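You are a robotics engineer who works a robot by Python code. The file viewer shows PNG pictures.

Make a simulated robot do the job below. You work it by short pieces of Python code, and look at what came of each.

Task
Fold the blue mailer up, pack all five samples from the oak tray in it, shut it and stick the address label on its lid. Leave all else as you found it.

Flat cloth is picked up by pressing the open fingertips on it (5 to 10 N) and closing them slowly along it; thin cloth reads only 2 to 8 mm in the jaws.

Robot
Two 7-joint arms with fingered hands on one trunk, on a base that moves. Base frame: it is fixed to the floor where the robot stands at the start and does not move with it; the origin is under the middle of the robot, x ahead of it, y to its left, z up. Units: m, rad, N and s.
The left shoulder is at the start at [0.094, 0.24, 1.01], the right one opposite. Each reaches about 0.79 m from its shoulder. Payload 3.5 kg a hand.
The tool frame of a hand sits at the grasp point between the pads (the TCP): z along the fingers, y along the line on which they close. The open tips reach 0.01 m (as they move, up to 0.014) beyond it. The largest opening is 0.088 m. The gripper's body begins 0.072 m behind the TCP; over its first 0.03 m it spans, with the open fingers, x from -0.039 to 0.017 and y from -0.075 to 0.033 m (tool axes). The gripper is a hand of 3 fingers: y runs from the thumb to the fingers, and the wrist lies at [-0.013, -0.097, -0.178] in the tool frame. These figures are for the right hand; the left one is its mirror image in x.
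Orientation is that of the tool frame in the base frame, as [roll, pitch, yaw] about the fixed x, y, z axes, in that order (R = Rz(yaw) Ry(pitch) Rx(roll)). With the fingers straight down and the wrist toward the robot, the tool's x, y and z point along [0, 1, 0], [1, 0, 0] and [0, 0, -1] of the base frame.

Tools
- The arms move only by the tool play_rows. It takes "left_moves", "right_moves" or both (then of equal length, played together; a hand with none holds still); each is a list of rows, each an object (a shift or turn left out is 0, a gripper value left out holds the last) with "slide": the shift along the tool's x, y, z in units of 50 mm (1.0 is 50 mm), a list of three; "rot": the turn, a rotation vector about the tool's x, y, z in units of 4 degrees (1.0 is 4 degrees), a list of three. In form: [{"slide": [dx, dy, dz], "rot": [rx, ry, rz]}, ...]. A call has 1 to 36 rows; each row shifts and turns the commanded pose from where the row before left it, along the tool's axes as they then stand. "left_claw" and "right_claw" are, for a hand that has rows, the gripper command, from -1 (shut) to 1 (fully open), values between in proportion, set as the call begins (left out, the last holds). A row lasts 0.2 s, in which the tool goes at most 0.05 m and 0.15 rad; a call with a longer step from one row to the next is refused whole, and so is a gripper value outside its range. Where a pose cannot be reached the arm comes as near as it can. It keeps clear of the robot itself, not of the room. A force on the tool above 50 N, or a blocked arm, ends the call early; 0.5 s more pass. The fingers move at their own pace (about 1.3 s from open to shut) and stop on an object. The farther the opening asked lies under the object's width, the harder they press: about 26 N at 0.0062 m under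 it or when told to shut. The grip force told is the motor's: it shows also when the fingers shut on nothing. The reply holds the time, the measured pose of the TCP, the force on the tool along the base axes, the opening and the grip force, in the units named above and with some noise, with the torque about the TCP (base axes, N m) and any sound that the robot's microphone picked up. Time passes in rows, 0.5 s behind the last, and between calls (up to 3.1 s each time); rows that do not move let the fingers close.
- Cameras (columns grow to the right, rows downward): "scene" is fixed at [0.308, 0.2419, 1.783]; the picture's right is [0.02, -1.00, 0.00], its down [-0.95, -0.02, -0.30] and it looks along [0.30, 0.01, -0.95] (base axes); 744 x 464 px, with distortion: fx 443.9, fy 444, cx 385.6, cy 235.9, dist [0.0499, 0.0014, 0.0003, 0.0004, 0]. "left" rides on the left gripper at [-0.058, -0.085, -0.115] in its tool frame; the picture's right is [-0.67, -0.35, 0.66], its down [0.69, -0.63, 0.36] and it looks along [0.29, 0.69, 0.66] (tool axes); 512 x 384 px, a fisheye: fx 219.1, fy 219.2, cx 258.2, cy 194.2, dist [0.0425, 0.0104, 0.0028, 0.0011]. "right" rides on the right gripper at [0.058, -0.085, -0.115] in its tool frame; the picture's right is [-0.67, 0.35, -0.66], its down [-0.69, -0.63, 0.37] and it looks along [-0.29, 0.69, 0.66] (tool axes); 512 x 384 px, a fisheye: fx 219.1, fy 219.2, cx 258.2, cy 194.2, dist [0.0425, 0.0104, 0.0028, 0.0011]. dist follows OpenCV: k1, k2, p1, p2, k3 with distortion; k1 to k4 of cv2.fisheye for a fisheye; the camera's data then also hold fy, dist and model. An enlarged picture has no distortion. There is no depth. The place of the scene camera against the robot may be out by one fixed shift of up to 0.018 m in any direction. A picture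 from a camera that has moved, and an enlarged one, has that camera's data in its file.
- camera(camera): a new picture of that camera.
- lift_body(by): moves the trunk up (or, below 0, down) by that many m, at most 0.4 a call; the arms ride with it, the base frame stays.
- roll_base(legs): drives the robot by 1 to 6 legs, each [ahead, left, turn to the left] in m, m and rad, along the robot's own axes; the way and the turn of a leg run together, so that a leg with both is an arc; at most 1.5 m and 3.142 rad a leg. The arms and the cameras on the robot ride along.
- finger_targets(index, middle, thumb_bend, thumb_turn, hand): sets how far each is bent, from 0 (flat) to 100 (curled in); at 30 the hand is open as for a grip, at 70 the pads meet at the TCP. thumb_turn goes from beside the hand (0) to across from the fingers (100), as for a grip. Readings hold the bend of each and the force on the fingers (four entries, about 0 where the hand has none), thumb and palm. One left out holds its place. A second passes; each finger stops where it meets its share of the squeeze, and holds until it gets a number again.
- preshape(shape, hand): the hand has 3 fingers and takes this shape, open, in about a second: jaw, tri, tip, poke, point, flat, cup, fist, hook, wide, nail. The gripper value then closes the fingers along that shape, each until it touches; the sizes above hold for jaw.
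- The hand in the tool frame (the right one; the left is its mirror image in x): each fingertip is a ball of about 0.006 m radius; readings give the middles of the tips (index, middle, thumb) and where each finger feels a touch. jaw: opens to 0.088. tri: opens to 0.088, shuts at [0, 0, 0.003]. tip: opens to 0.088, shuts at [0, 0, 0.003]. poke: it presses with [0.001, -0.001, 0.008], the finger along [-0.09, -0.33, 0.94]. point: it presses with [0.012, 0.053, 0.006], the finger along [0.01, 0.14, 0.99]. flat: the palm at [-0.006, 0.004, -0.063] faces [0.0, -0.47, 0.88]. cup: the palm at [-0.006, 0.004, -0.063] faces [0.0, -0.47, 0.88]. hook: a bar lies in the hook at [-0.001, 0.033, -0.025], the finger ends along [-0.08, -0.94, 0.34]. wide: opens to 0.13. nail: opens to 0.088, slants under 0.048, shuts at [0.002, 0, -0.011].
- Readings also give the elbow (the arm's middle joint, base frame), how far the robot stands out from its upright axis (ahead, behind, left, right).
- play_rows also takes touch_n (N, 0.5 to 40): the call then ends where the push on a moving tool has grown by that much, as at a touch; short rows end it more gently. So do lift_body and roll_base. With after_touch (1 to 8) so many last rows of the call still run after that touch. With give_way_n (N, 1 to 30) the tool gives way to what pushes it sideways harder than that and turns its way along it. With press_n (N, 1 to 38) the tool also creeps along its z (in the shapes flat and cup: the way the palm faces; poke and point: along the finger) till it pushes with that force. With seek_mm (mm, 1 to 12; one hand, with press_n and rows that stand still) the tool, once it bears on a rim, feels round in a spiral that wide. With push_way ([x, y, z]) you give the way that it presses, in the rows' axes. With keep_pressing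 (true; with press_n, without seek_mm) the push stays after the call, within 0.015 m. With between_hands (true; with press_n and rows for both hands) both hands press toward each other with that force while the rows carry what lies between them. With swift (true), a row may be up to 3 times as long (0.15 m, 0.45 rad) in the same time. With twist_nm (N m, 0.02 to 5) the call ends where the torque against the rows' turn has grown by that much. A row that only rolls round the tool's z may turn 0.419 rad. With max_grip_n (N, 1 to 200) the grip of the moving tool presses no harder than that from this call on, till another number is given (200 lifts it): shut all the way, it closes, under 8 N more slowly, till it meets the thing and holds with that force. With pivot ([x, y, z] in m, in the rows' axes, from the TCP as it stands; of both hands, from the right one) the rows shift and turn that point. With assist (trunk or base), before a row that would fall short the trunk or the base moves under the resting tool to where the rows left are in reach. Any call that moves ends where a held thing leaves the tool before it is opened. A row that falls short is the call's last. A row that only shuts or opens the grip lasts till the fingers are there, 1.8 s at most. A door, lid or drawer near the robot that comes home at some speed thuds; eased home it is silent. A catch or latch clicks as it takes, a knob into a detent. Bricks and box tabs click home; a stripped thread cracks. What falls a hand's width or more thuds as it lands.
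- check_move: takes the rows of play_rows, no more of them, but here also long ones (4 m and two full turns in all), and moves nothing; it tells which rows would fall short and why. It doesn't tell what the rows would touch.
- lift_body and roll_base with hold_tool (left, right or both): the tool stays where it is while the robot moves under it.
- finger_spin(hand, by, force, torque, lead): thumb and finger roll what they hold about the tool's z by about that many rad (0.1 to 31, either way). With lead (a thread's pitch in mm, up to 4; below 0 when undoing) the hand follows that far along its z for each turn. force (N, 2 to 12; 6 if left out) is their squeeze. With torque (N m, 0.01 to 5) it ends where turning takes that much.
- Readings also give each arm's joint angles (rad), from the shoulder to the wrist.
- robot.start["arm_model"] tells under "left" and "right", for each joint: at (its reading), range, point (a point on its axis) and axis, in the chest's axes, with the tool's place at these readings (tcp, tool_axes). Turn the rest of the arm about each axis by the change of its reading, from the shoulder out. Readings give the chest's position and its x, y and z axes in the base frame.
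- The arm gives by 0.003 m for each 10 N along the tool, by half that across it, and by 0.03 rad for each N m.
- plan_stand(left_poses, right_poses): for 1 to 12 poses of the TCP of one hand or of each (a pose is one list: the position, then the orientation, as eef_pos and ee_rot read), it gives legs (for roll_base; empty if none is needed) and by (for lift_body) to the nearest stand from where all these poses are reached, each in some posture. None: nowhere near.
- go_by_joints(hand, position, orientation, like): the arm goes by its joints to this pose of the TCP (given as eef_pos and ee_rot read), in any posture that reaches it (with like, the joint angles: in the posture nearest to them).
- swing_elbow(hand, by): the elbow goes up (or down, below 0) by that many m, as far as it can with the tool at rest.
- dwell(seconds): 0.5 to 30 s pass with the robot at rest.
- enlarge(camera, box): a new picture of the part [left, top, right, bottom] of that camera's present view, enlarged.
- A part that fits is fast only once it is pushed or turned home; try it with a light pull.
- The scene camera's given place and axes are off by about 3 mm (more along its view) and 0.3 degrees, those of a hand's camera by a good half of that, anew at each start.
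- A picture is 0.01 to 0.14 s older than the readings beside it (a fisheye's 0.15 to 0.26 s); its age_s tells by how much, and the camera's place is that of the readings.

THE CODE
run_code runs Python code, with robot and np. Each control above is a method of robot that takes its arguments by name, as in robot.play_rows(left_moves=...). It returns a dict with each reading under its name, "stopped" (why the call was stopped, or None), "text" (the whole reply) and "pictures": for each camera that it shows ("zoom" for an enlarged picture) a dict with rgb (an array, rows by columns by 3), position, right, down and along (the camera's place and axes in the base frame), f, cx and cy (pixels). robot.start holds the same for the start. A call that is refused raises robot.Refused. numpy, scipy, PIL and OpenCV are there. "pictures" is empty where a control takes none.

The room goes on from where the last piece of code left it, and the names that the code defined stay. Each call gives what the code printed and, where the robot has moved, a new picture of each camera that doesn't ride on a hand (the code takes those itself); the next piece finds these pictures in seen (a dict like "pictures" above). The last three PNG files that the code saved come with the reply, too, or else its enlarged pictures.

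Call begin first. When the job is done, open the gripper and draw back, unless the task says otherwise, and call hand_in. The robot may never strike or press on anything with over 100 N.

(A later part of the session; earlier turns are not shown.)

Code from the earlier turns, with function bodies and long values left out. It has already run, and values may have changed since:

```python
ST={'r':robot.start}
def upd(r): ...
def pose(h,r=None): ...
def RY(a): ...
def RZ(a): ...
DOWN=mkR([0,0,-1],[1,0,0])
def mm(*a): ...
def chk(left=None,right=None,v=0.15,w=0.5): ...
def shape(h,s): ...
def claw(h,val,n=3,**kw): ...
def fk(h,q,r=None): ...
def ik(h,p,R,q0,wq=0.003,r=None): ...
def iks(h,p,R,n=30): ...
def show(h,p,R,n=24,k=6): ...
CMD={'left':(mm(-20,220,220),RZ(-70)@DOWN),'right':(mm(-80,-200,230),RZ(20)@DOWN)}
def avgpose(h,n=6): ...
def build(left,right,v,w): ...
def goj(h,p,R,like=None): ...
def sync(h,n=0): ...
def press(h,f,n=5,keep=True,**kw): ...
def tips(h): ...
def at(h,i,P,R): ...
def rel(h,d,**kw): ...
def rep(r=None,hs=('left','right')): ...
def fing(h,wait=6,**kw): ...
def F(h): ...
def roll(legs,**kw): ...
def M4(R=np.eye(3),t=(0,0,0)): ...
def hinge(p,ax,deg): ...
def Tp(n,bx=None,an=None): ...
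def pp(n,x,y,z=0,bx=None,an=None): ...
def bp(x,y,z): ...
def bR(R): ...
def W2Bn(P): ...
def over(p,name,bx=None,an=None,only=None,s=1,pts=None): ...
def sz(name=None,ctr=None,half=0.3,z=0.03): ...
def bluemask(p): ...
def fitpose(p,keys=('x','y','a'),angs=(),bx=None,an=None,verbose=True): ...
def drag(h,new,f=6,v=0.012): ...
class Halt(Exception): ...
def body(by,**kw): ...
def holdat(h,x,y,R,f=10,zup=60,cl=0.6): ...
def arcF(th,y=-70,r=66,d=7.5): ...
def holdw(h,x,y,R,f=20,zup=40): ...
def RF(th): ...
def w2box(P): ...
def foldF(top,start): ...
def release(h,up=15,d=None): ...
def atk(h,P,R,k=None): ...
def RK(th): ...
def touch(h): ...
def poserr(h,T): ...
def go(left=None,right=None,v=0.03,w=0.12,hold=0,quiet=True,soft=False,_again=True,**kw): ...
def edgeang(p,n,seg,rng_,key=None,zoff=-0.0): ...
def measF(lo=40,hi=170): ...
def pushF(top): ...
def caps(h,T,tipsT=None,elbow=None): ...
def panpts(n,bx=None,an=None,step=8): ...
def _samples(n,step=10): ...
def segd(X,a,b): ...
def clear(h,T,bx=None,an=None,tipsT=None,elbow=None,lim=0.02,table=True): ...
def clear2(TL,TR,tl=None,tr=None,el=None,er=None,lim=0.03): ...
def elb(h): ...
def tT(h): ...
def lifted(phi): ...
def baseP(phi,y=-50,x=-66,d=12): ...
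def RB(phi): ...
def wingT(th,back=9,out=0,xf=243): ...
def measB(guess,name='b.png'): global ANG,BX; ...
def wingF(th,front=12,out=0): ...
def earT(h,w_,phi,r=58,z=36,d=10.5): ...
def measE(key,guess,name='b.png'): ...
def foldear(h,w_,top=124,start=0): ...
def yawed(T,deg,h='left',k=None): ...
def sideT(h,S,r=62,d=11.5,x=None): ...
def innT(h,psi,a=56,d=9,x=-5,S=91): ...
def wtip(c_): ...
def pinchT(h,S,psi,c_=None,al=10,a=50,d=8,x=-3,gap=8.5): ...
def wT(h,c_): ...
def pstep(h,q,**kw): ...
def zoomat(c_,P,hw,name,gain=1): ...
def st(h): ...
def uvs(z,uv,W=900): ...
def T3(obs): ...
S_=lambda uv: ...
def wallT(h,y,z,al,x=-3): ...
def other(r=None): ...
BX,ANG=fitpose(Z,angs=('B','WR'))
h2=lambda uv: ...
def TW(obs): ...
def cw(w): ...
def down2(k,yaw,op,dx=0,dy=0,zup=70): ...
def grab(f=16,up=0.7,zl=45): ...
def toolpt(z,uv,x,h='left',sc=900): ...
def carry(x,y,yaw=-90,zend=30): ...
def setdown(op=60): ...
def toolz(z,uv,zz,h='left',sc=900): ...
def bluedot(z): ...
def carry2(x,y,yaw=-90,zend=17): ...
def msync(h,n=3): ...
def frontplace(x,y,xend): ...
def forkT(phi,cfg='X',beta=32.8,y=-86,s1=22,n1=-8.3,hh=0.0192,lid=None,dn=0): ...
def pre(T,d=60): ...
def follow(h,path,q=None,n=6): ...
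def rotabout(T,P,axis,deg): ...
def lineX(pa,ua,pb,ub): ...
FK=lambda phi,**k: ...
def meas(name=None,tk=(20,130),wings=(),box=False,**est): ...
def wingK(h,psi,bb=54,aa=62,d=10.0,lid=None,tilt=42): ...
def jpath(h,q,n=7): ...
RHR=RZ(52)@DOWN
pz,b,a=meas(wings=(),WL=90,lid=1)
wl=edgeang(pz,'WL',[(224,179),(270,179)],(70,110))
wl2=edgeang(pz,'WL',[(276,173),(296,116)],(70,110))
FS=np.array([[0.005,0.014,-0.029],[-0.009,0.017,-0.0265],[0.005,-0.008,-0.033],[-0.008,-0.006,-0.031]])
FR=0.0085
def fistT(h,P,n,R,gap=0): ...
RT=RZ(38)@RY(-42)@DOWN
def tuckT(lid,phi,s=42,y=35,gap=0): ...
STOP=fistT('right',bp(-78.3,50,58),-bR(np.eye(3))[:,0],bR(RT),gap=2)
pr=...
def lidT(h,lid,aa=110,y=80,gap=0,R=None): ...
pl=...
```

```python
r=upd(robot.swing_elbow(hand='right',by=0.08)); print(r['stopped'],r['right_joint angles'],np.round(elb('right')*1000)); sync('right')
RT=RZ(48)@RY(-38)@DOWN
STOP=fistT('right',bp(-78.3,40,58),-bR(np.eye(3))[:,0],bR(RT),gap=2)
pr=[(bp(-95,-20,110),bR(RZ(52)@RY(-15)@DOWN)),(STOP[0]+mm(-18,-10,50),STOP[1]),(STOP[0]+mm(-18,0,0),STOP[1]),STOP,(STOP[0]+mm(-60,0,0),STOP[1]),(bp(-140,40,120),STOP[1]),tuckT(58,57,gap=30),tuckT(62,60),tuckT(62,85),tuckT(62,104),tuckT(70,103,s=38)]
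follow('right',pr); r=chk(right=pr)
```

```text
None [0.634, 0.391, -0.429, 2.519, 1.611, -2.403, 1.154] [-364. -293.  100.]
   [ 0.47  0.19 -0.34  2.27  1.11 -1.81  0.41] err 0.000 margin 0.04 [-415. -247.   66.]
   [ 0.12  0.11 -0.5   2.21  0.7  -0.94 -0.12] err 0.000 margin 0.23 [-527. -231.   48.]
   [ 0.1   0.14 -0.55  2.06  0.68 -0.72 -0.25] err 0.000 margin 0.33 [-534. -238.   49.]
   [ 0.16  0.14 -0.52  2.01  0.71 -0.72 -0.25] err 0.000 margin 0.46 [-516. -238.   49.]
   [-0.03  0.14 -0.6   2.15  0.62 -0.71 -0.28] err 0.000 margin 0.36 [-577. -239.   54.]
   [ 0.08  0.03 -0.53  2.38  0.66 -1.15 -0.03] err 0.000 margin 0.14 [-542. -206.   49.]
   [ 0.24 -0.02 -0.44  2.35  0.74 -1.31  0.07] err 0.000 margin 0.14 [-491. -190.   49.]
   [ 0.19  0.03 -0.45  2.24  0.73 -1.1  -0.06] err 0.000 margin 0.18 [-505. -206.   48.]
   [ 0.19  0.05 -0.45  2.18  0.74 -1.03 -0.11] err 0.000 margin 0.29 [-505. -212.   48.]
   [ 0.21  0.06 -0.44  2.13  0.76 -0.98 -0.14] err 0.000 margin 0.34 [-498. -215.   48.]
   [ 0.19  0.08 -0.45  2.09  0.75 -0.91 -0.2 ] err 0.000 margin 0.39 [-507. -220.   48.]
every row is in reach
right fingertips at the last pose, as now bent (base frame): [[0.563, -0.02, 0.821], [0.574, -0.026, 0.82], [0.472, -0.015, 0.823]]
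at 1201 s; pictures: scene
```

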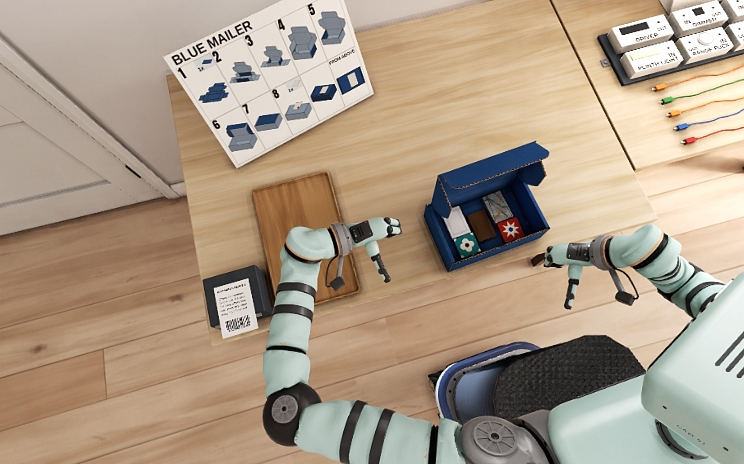

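```python
go(right=pr[:3],v=0.015); msync('right',1)
r=go(right=STOP,v=0.003,touch_n=2); rep(hs=('right',)); print(ST['r']['right_joint angles'],np.round(elb('right')*1000))
go(left=pl[:3],v=0.015,hold=1)
r=go(left=[lidT('left',l_) for l_ in (0,8,16,25)],v=0.005,w=0.04,hold=1); rep()
pz,b,a=meas('c.png',box=True,lid=25)
zl=zoomat('left',bp(50,110,90),100,'a.png',gain=1.5)
zr=zoomat('right',bp(40,0,100),110,'b.png',gain=1.3)
```

```text
t 1206.1 
 r p=[-173.5   69.9   27. ] z=[ 0.4   0.47 -0.78] y=[0.51 0.59 0.62] F=[-0.7 -0.7  0.5] w=0.0757 gf=0.6 ff=[0.0, 0.9, 0.0, 0.0, 0.0, 0.0]
  right_touch: [-, [-0.0143, 0.0227, -0.0229], -]
[0.204, 0.248, -0.599, 2.03, 0.599, -0.649, -0.075] [-498. -267.   53.]
t 1213.9 
 l p=[-35.8 102.6 155.7] z=[ 0.   -0.61 -0.79] y=[ 0.   -0.79  0.61] F=[ 1.3  0.9 -0.1] w=0.0755 gf=1.3 ff=[2.3, 0.0, 0.1, 0.0, 0.1, 0.0]
 r p=[-173.8   69.9   26.9] z=[ 0.4   0.47 -0.78] y=[0.51 0.59 0.62] F=[-1.5 -0.2 -1.1] w=0.0757 gf=1.2 ff=[0.0, 2.3, 0.0, 0.0, 0.0, 0.0]
  left_touch: [[-0.0134, 0.0165, -0.0273], -, -]
  right_touch: [-, [-0.0138, 0.0215, -0.0239], -]
box [-79.5  26.2   2.1] lid 21.7 tuck (59.5, 7.8) {}
at 1214 s; pictures: scene, c.png, a.png, b.png
```

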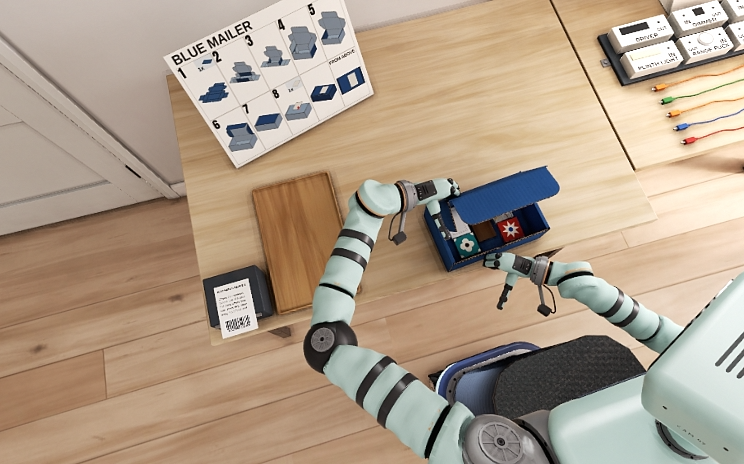

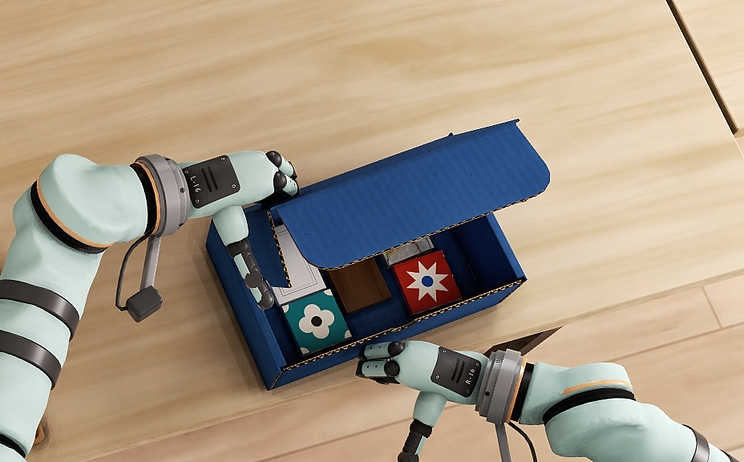

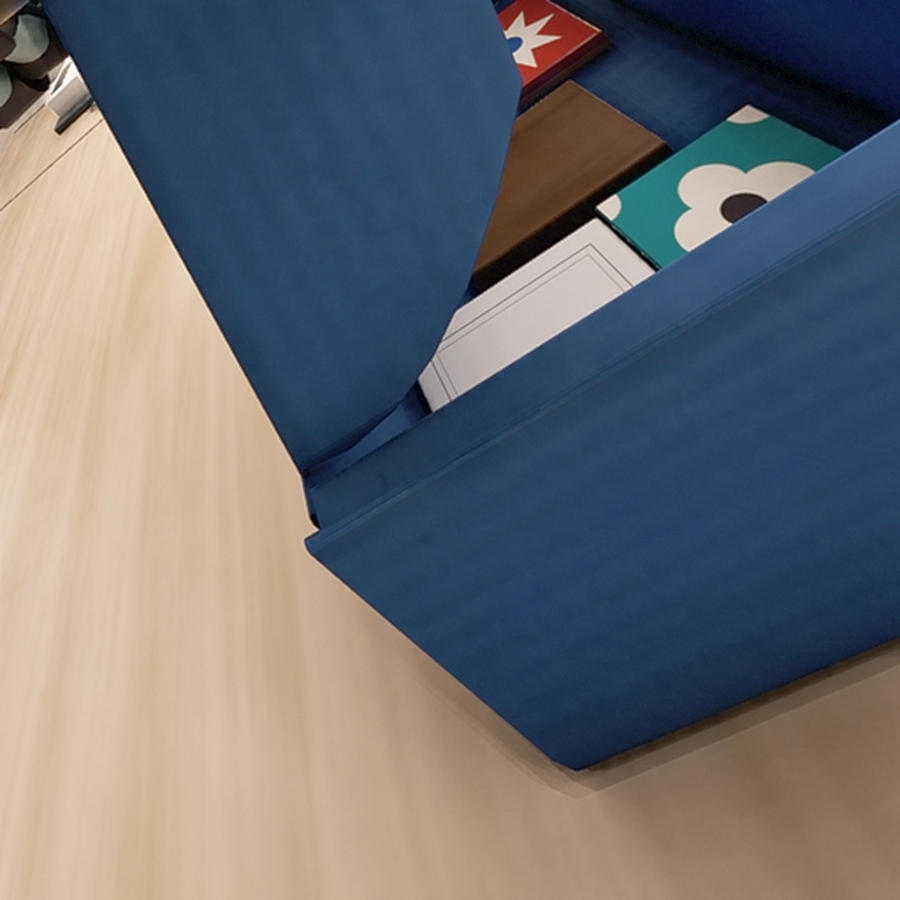

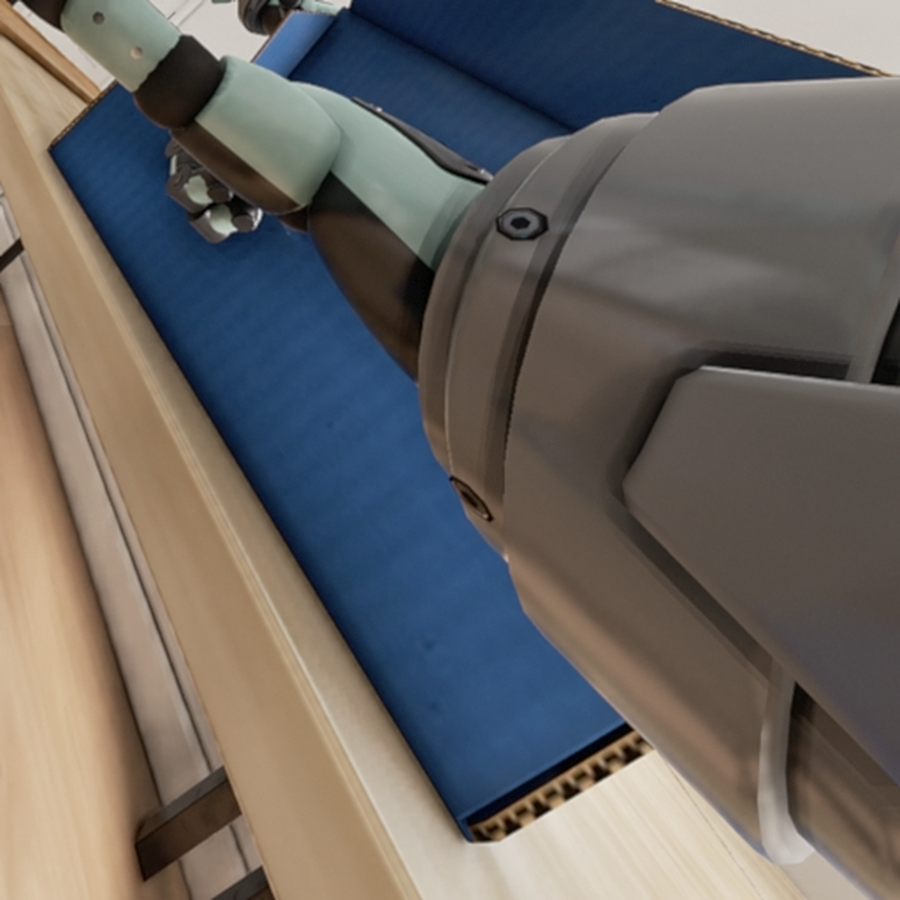

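```python
BX.update(x=-0.0797,y=0.0266,a=1.8)
for l_ in (32,39,46):
    r=go(left=lidT('left',l_,aa=105),v=0.004,w=0.04,hold=1); print(l_,r['left_finger forces'],np.round(F('left'),1),r['right_finger forces'])
    if max(r['left_finger forces'])>5: break
pz,b,a=meas('c.png',box=True,lid=45)
zl=zoomat('left',bp(40,110,90),110,'a.png',gain=1.5)
zs=sz('b.png',ctr=bp(20,-100,100),half=0.13)
```

```text
32 [2.6, 0.1, 0.1, 0.0, 0.0, 0.1] [1.4 0.9 0.3] [0.0, 1.8, 0.0, 0.0, 0.0, 0.0]
39 [2.4, 0.0, 0.0, 0.1, 0.0, 0.1] [ 1.9 -0.4  0.9] [0.1, 2.5, 0.0, 0.0, 0.0, 0.0]
46 [2.5, 0.0, 0.0, 0.0, 0.1, 0.0] [ 2.1 -0.4  0.9] [0.1, 2.6, 0.0, 0.0, 0.0, 0.0]
box [-80.   27.6   3. ] lid 42.4 tuck (126.5, 1.2) {}
at 1218 s; pictures: scene, c.png, a.png, b.png
```

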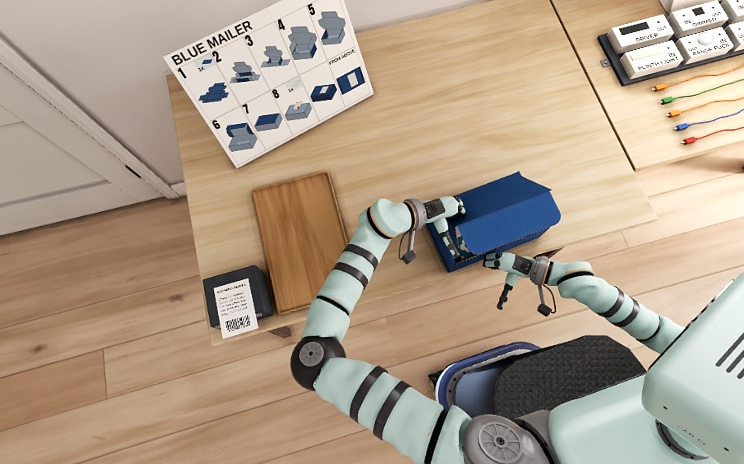

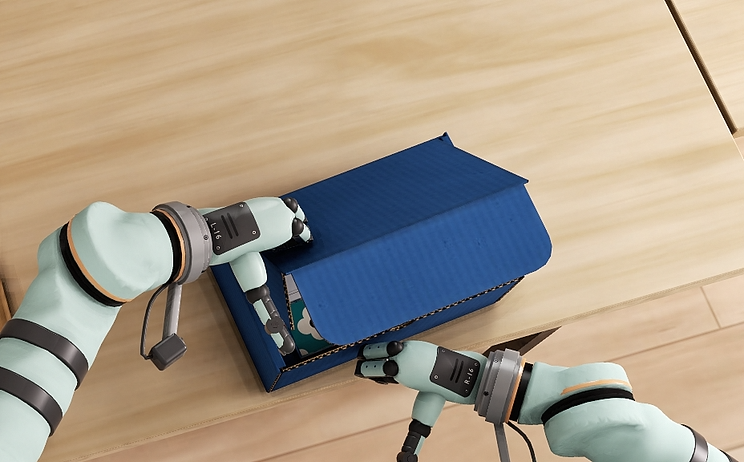

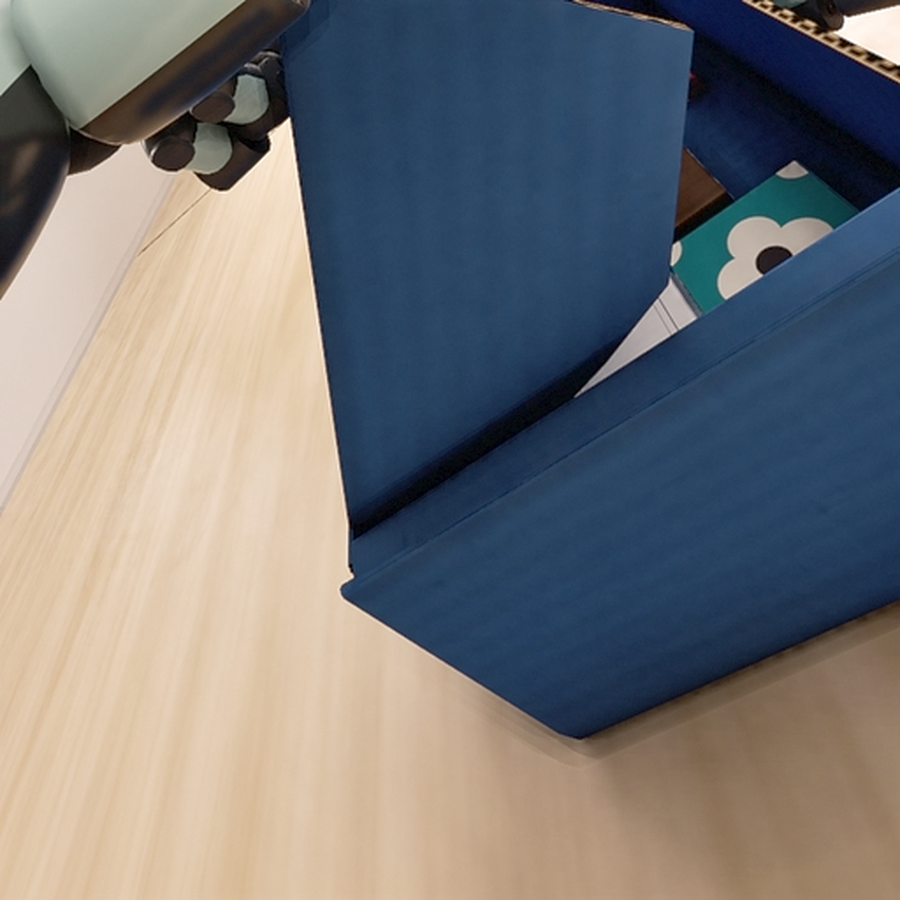

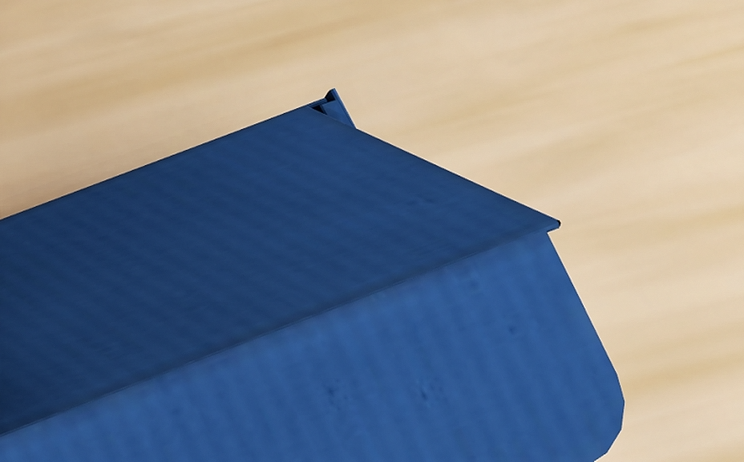

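```python
BX.update(x=-0.080,y=0.0272,a=2.8)
for l_ in (53,60):
    r=go(left=lidT('left',l_,aa=100),v=0.004,w=0.04,hold=1); print(l_,r['left_finger forces'],np.round(F('left'),1),r['right_finger forces'])
    if max(r['left_finger forces'])>5: raise Halt('force')
go(right=(CMD['right'][0]+mm(-62,-3,0),None),v=0.008,soft=True); rep()
pz,b,a=meas('c.png',box=True,lid=57,tuck=57)
zr=zoomat('right',bp(-40,-40,110),130,'b.png',gain=1.3)
zl=zoomat('left',bp(-30,100,100),120,'a.png',gain=1.5)
```

```text
53 [2.3, 0.0, 0.0, 0.0, 0.0, 0.1] [ 0.4 -0.4  2.2] [0.0, 1.9, 0.0, 0.1, 0.0, 0.1]
60 [2.3, 0.0, 0.0, 0.1, 0.0, 0.0] [2.  0.5 2.2] [0.0, 2.3, 0.0, 0.0, 0.0, 0.0]
t 1221.9 
 l p=[-87.4 107.5 113.9] z=[ 0.04 -0.46 -0.89] y=[ 0.07 -0.88  0.46] F=[0.7 0.1 1.5] w=0.0756 gf=0.8 ff=[1.8, 0.1, 0.1, 0.0, 0.0, 0.0]
 r p=[-235.6   67.4   27.5] z=[ 0.4   0.47 -0.79] y=[0.51 0.6  0.62] F=[ 0.4 -0.5 -0.6] w=0.0757 gf=0.1 ff=[0.0, 0.0, 0.1, 0.0, 0.1, 0.0]
  left_touch: [[-0.0084, -0.0049, -0.031], -, -]
box [-80.6  26.6   2.8] lid 59.8 tuck (23.5, 4.4) {}
at 1222 s; pictures: scene, c.png, b.png, a.png
```

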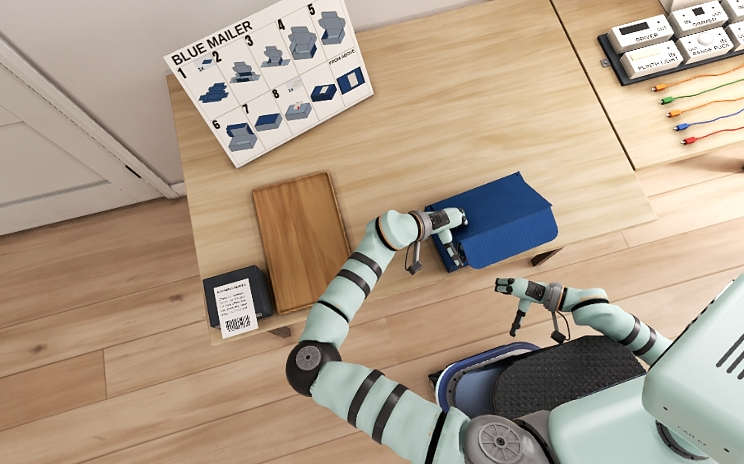

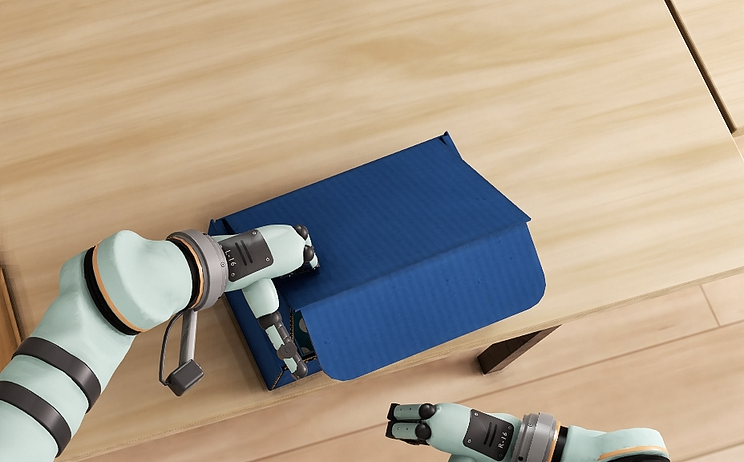

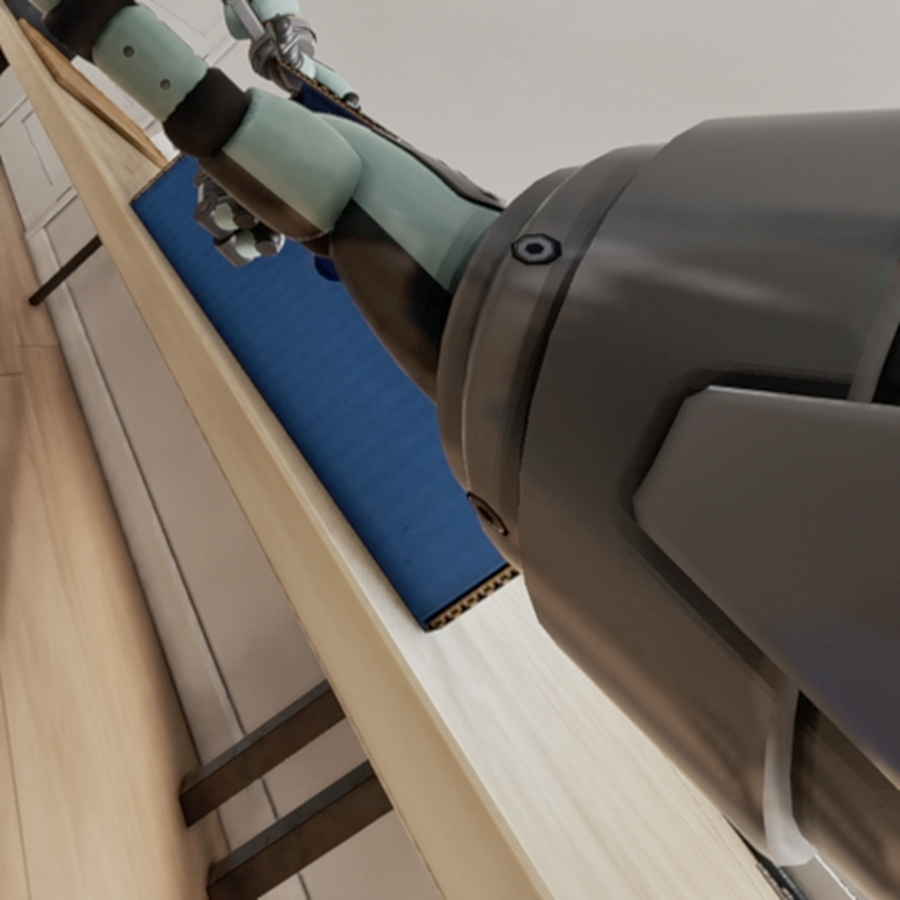

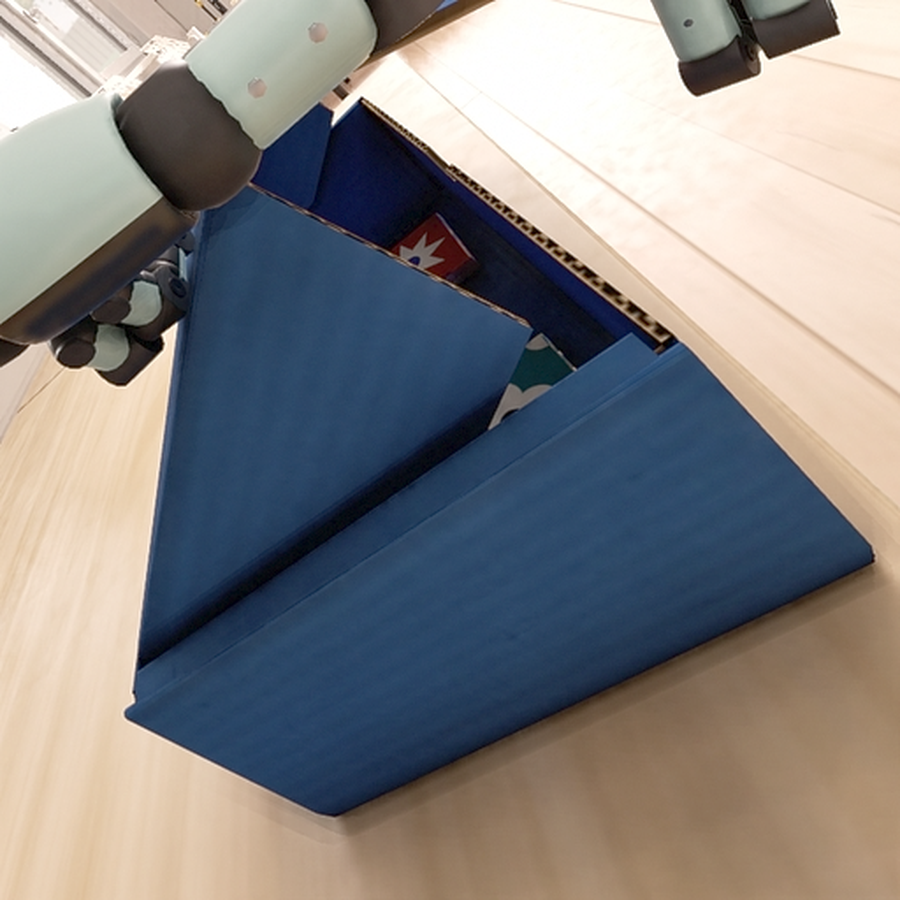

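```python
BX.update(x=-0.0806,y=0.0266,a=2.8); ANG.update(lid=60,tuck=57)
r=go(left=lidT('left',60,aa=66),v=0.004,hold=1); rep(hs=('left',))
pz,b,a=meas(box=True,lid=60,tuck=57)
pth=[(bp(-150,42,120),bR(RT)),tuckT(60,57,gap=22)]
r=chk(right=pth+[tuckT(60,p_) for p_ in (57,75,90,104)])
go(right=pth,v=0.012,hold=1); msync('right',1)
r=go(right=[tuckT(60,p_) for p_ in (57,66,75)],v=0.004,hold=1); rep()
pz=sz('c.png',half=0.25,z=0.1)
zl=zoomat('left',bp(-50,70,110),110,'a.png',gain=1.5)
```

```text
t 1224.0 
 l p=[-60.1 106.6  97.6] z=[ 0.04 -0.46 -0.89] y=[ 0.07 -0.88  0.46] F=[-0.2  0.2  1.8] w=0.0756 gf=0.8 ff=[1.8, 0.1, 0.1, 0.1, 0.0, 0.0]
  left_touch: [[-0.0088, -0.0046, -0.0307], -, -]
box [-80.4  26.2   2.7] lid 58.0 tuck (28.0, 3.9) {}
every row is in reach
right fingertips at the last pose, as now bent (base frame): [[0.565, -0.022, 0.844], [0.578, -0.028, 0.842], [0.475, -0.02, 0.846]]
t 1230.1 
 l p=[-60.5 106.3  97.3] z=[ 0.04 -0.46 -0.88] y=[ 0.07 -0.88  0.47] F=[-0.5  0.3  0.3] w=0.0756 gf=0.0 ff=[0.0, 0.1, 0.1, 0.0, 0.0, 0.0]
 r p=[-174.1   61.2  105.2] z=[ 0.39  0.48 -0.78] y=[0.5  0.61 0.62] F=[-2.1 -0.4  2.1] w=0.0757 gf=1.9 ff=[0.0, 2.7, 0.1, 0.0, 0.0, 0.0]
  right_touch: [-, [-0.0107, 0.0169, -0.021], -]
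at 1230 s; pictures: scene, c.png, a.png
```

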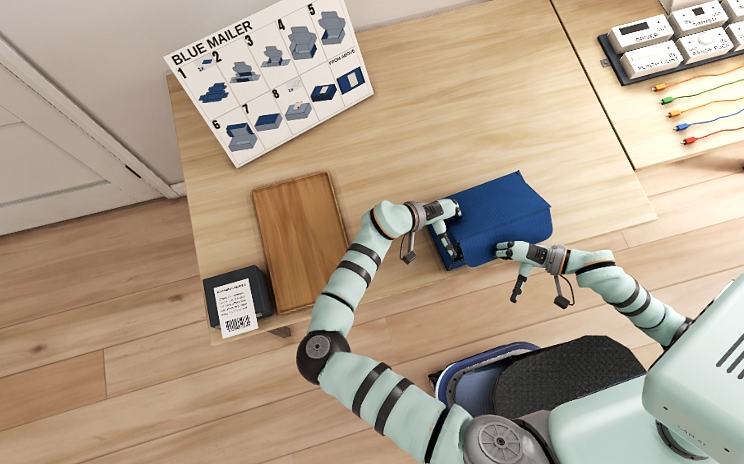

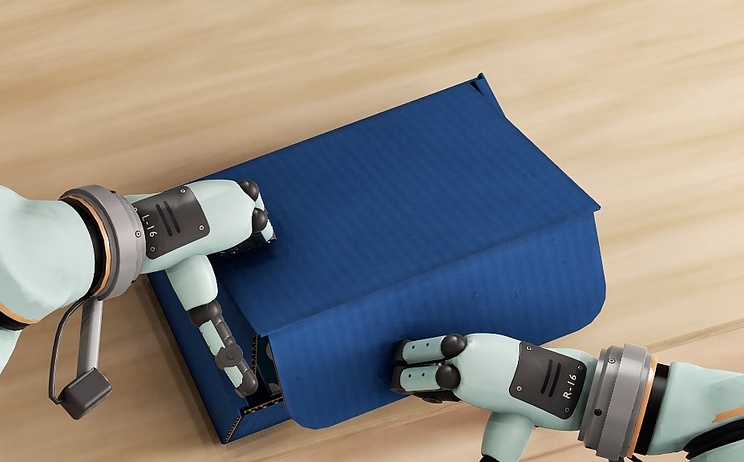

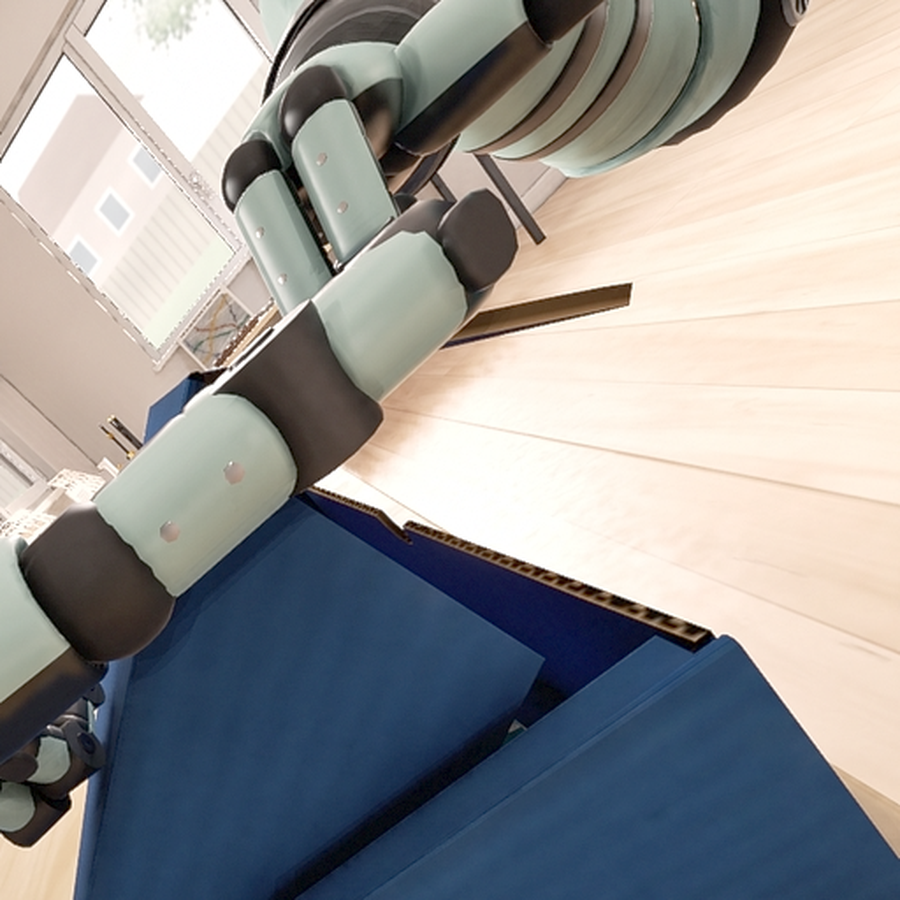

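```python
def meas2(name=None,box=False,**est):
    pz=sz(half=0.25,z=0.1); an=dict(ANG); an.update(est)
    b,a=fitpose(pz,['x','y','a'] if box else [],['lid','tuck'],an=an,verbose=False)
    tip=w2box(pp('tuck',372,0,bx=b,an=a))
    print('box',np.round([b['x']*1000,b['y']*1000,b['a']],1),'lid %.1f tuck %.1f'%(a['lid'],a['tuck']),'tip',np.round(tip,1))
    if name: over(pz,name,b,a,s=1.6)
    return pz,b,a
pz,b,a=meas2('c.png',lid=61,tuck=73)
zl=zoomat('left',bp(-50,70,110),130,'a.png',gain=1.5); over(zl,'a.png',b,a,s=1.7)
```

```text
box [-80.6  26.6   2.8] lid 59.2 tuck 69.3 tip [-104.2    0.   115.2]
at 1230 s; pictures: c.png, a.png
```

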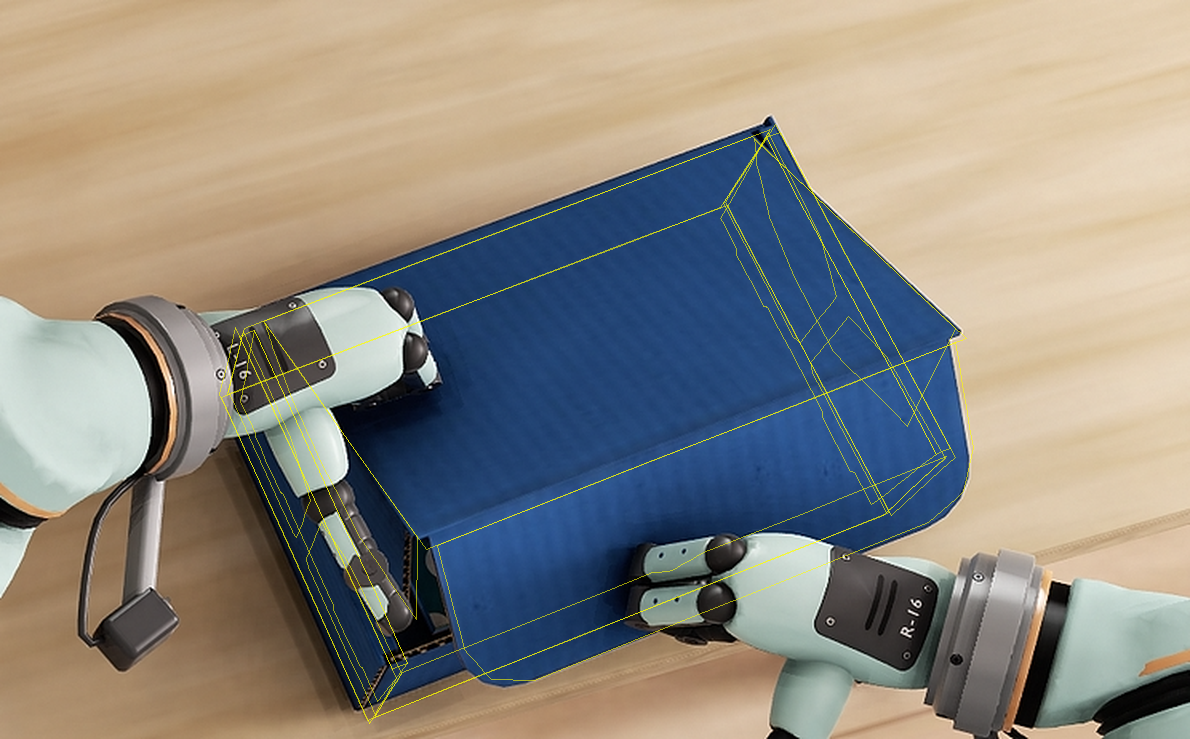

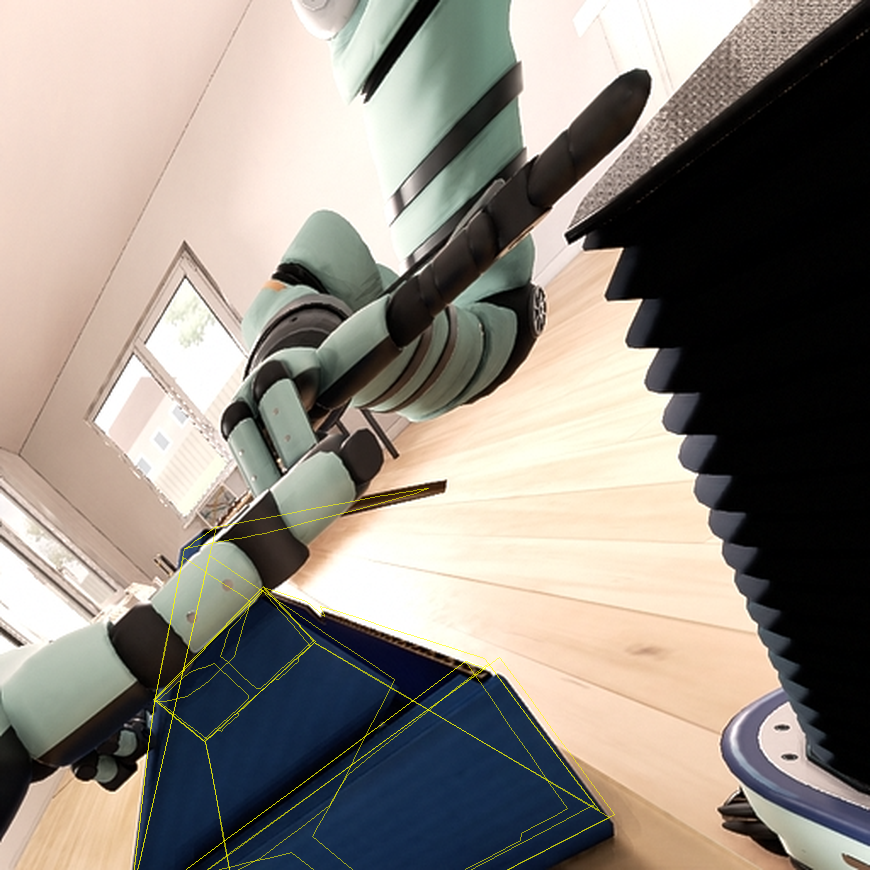

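```python
pz,b,a=meas2(box=True,lid=60,tuck=70)
go(left=(CMD['left'][0]+mm(15,25,55),None),v=0.012); rep()
shape('left','jaw')
pz,b,a=meas2('c.png',box=True,lid=60,tuck=70)
BX.update(x=b['x'],y=b['y'],a=b['a']); ANG.update(lid=a['lid'],tuck=a['tuck'])
RS=bR(RZ(-92)@RY(-8)@DOWN)
ps=[(bp(100,70,150),bR(RZ(-90)@RY(-15)@DOWN)),(bp(104,35,120),RS),(bp(104,35,48),RS),(bp(88,35,48),RS)]
follow('left',ps); r=chk(left=ps)
print(clear('left',ps[-1],tipsT=ST['r']['left_fingertips']))
```

```text
box [-76.1  28.1   2.4] lid 59.8 tuck 61.8 tip [-105.1    2.1  120.3]
t 1232.2 
 l p=[-43.6 133.1 152.7] z=[ 0.04 -0.46 -0.88] y=[ 0.07 -0.88  0.47] F=[-0.1  0.4 -0.4] w=0.0756 gf=0.1 ff=[0.0, 0.0, 0.1, 0.1, 0.1, 0.1]
 r p=[-173.9   61.3  105.3] z=[ 0.39  0.48 -0.78] y=[0.5  0.61 0.62] F=[-2.1 -0.1  2.1] w=0.0757 gf=1.3 ff=[0.0, 2.1, 0.0, 0.0, 0.0, 0.0]
  right_touch: [-, [-0.0112, 0.0172, -0.0209], -]
box [-76.1  28.5   2.2] lid 59.4 tuck 61.1 tip [-105.2    3.   122.6]
   [ 1.54  0.81 -1.3   1.1  -1.04  1.15  1.57] err 0.000 margin 1.06 [-220.  380.  337.]
   [ 1.6   0.65 -1.39  0.96 -1.12  1.17  1.6 ] err 0.000 margin 0.92 [-204.  332.  335.]
   [ 1.49  0.54 -1.39  0.8  -1.11  1.14  1.46] err 0.000 margin 0.77 [-208.  311.  292.]
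   [ 1.48  0.61 -1.39  0.96 -1.12  1.06  1.56] err 0.000 margin 0.80 [-211.  331.  295.]
every row is in reach
left fingertips at the last pose, as now bent (base frame): [[0.75, 0.023, 0.771], [0.764, 0.026, 0.771], [0.722, 0.116, 0.76]]
[(-4, 'index', 'B'), (-4, 'index', 'lid'), (-3, 'thumb', 'B'), (1, 'thumb', 'lid'), (8, 'thenar', 'B'), (8, 'thenar', 'lid'), (11, 'middle', 'B'), (12, 'middle', 'lid')]
at 1236 s; pictures: scene, c.png
```

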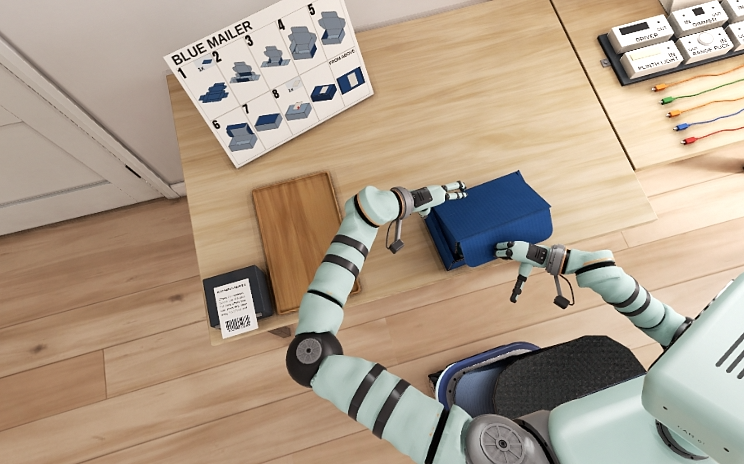

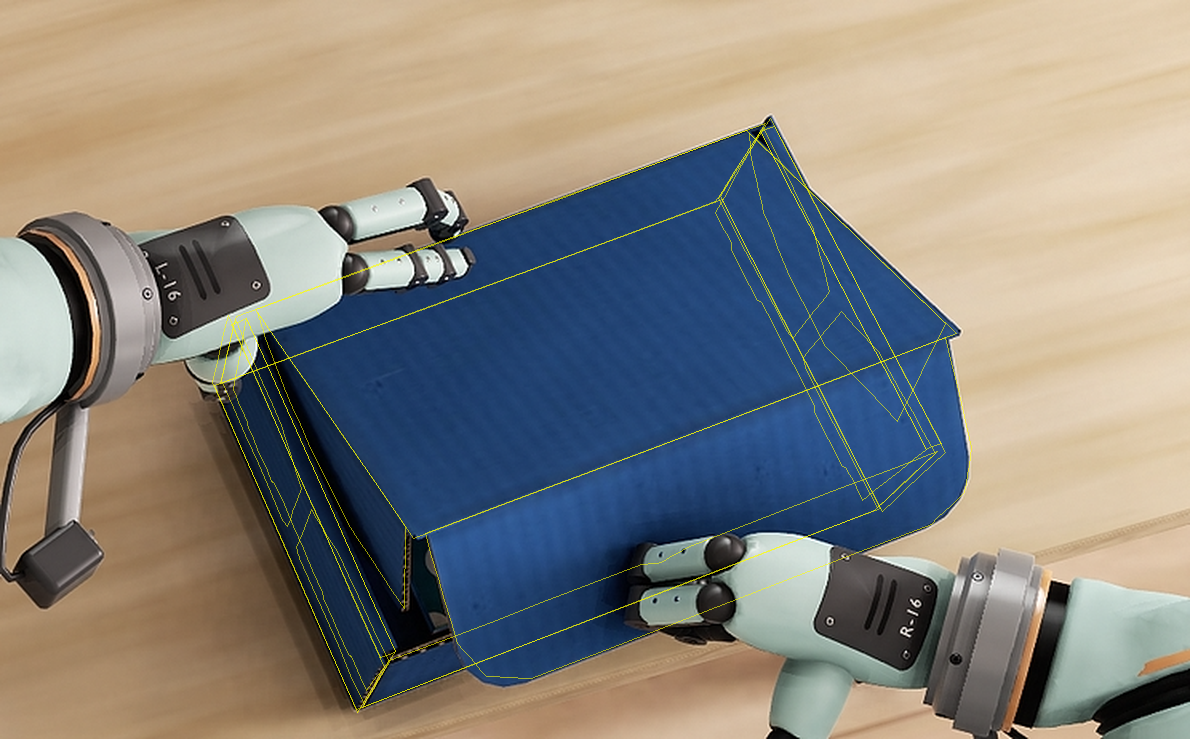

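```python
go(left=ps[:2],v=0.015); 
r=go(left=ps[2],v=0.005,touch_n=3); print(r['stopped']); msync('left',1)
for x in (97,95,93,91.5,90,88.5):
    r=go(left=(bp(x,35,48),RS),v=0.002,hold=1,_again=False); print(x,np.round(w2box(pose('left')[0]),1),r['left_finger forces'],r['right_finger forces'],touch('left'))
    if max(r['left_finger forces'])>0.4: break
pz,b,a=meas2('c.png',box=True)
zr=zoomat('right',bp(-80,60,100),130,'b.png',gain=1.3)
```

```text
None
97 [98.1 34.1 47.9] [0.0, 0.1, 0.0, 0.1, 0.1, 0.0] [0.0, 2.0, 0.0, 0.0, 0.0, 0.1] 
95 [96.3 35.2 48.3] [0.0, 0.0, 0.1, 0.0, 0.0, 0.0] [0.0, 1.9, 0.1, 0.0, 0.0, 0.0] 
93 [93.  34.1 48.8] [0.1, 0.0, 0.1, 0.0, 0.0, 0.1] [0.0, 1.8, 0.1, 0.0, 0.0, 0.1] 
91.5 [92.  34.3 49.2] [0.0, 0.0, 0.0, 0.1, 0.0, 0.0] [0.0, 1.7, 0.0, 0.0, 0.1, 0.0] 
90 [90.3 35.6 48.9] [0.1, 0.0, 0.1, 0.0, 0.0, 0.0] [0.1, 1.8, 0.0, 0.0, 0.0, 0.1] 
88.5 [89.7 35.5 49.2] [0.4, 0.0, 0.1, 0.0, 0.0, 0.0] [0.0, 2.0, 0.0, 0.0, 0.1, 0.1] [[-0.0116, 0.0392, -0.0216], -, -]
box [-75.6  28.1   2.1] lid 60.2 tuck 60.7 tip [-110.2   -0.3  120.3]
at 1255 s; pictures: scene, c.png, b.png
```

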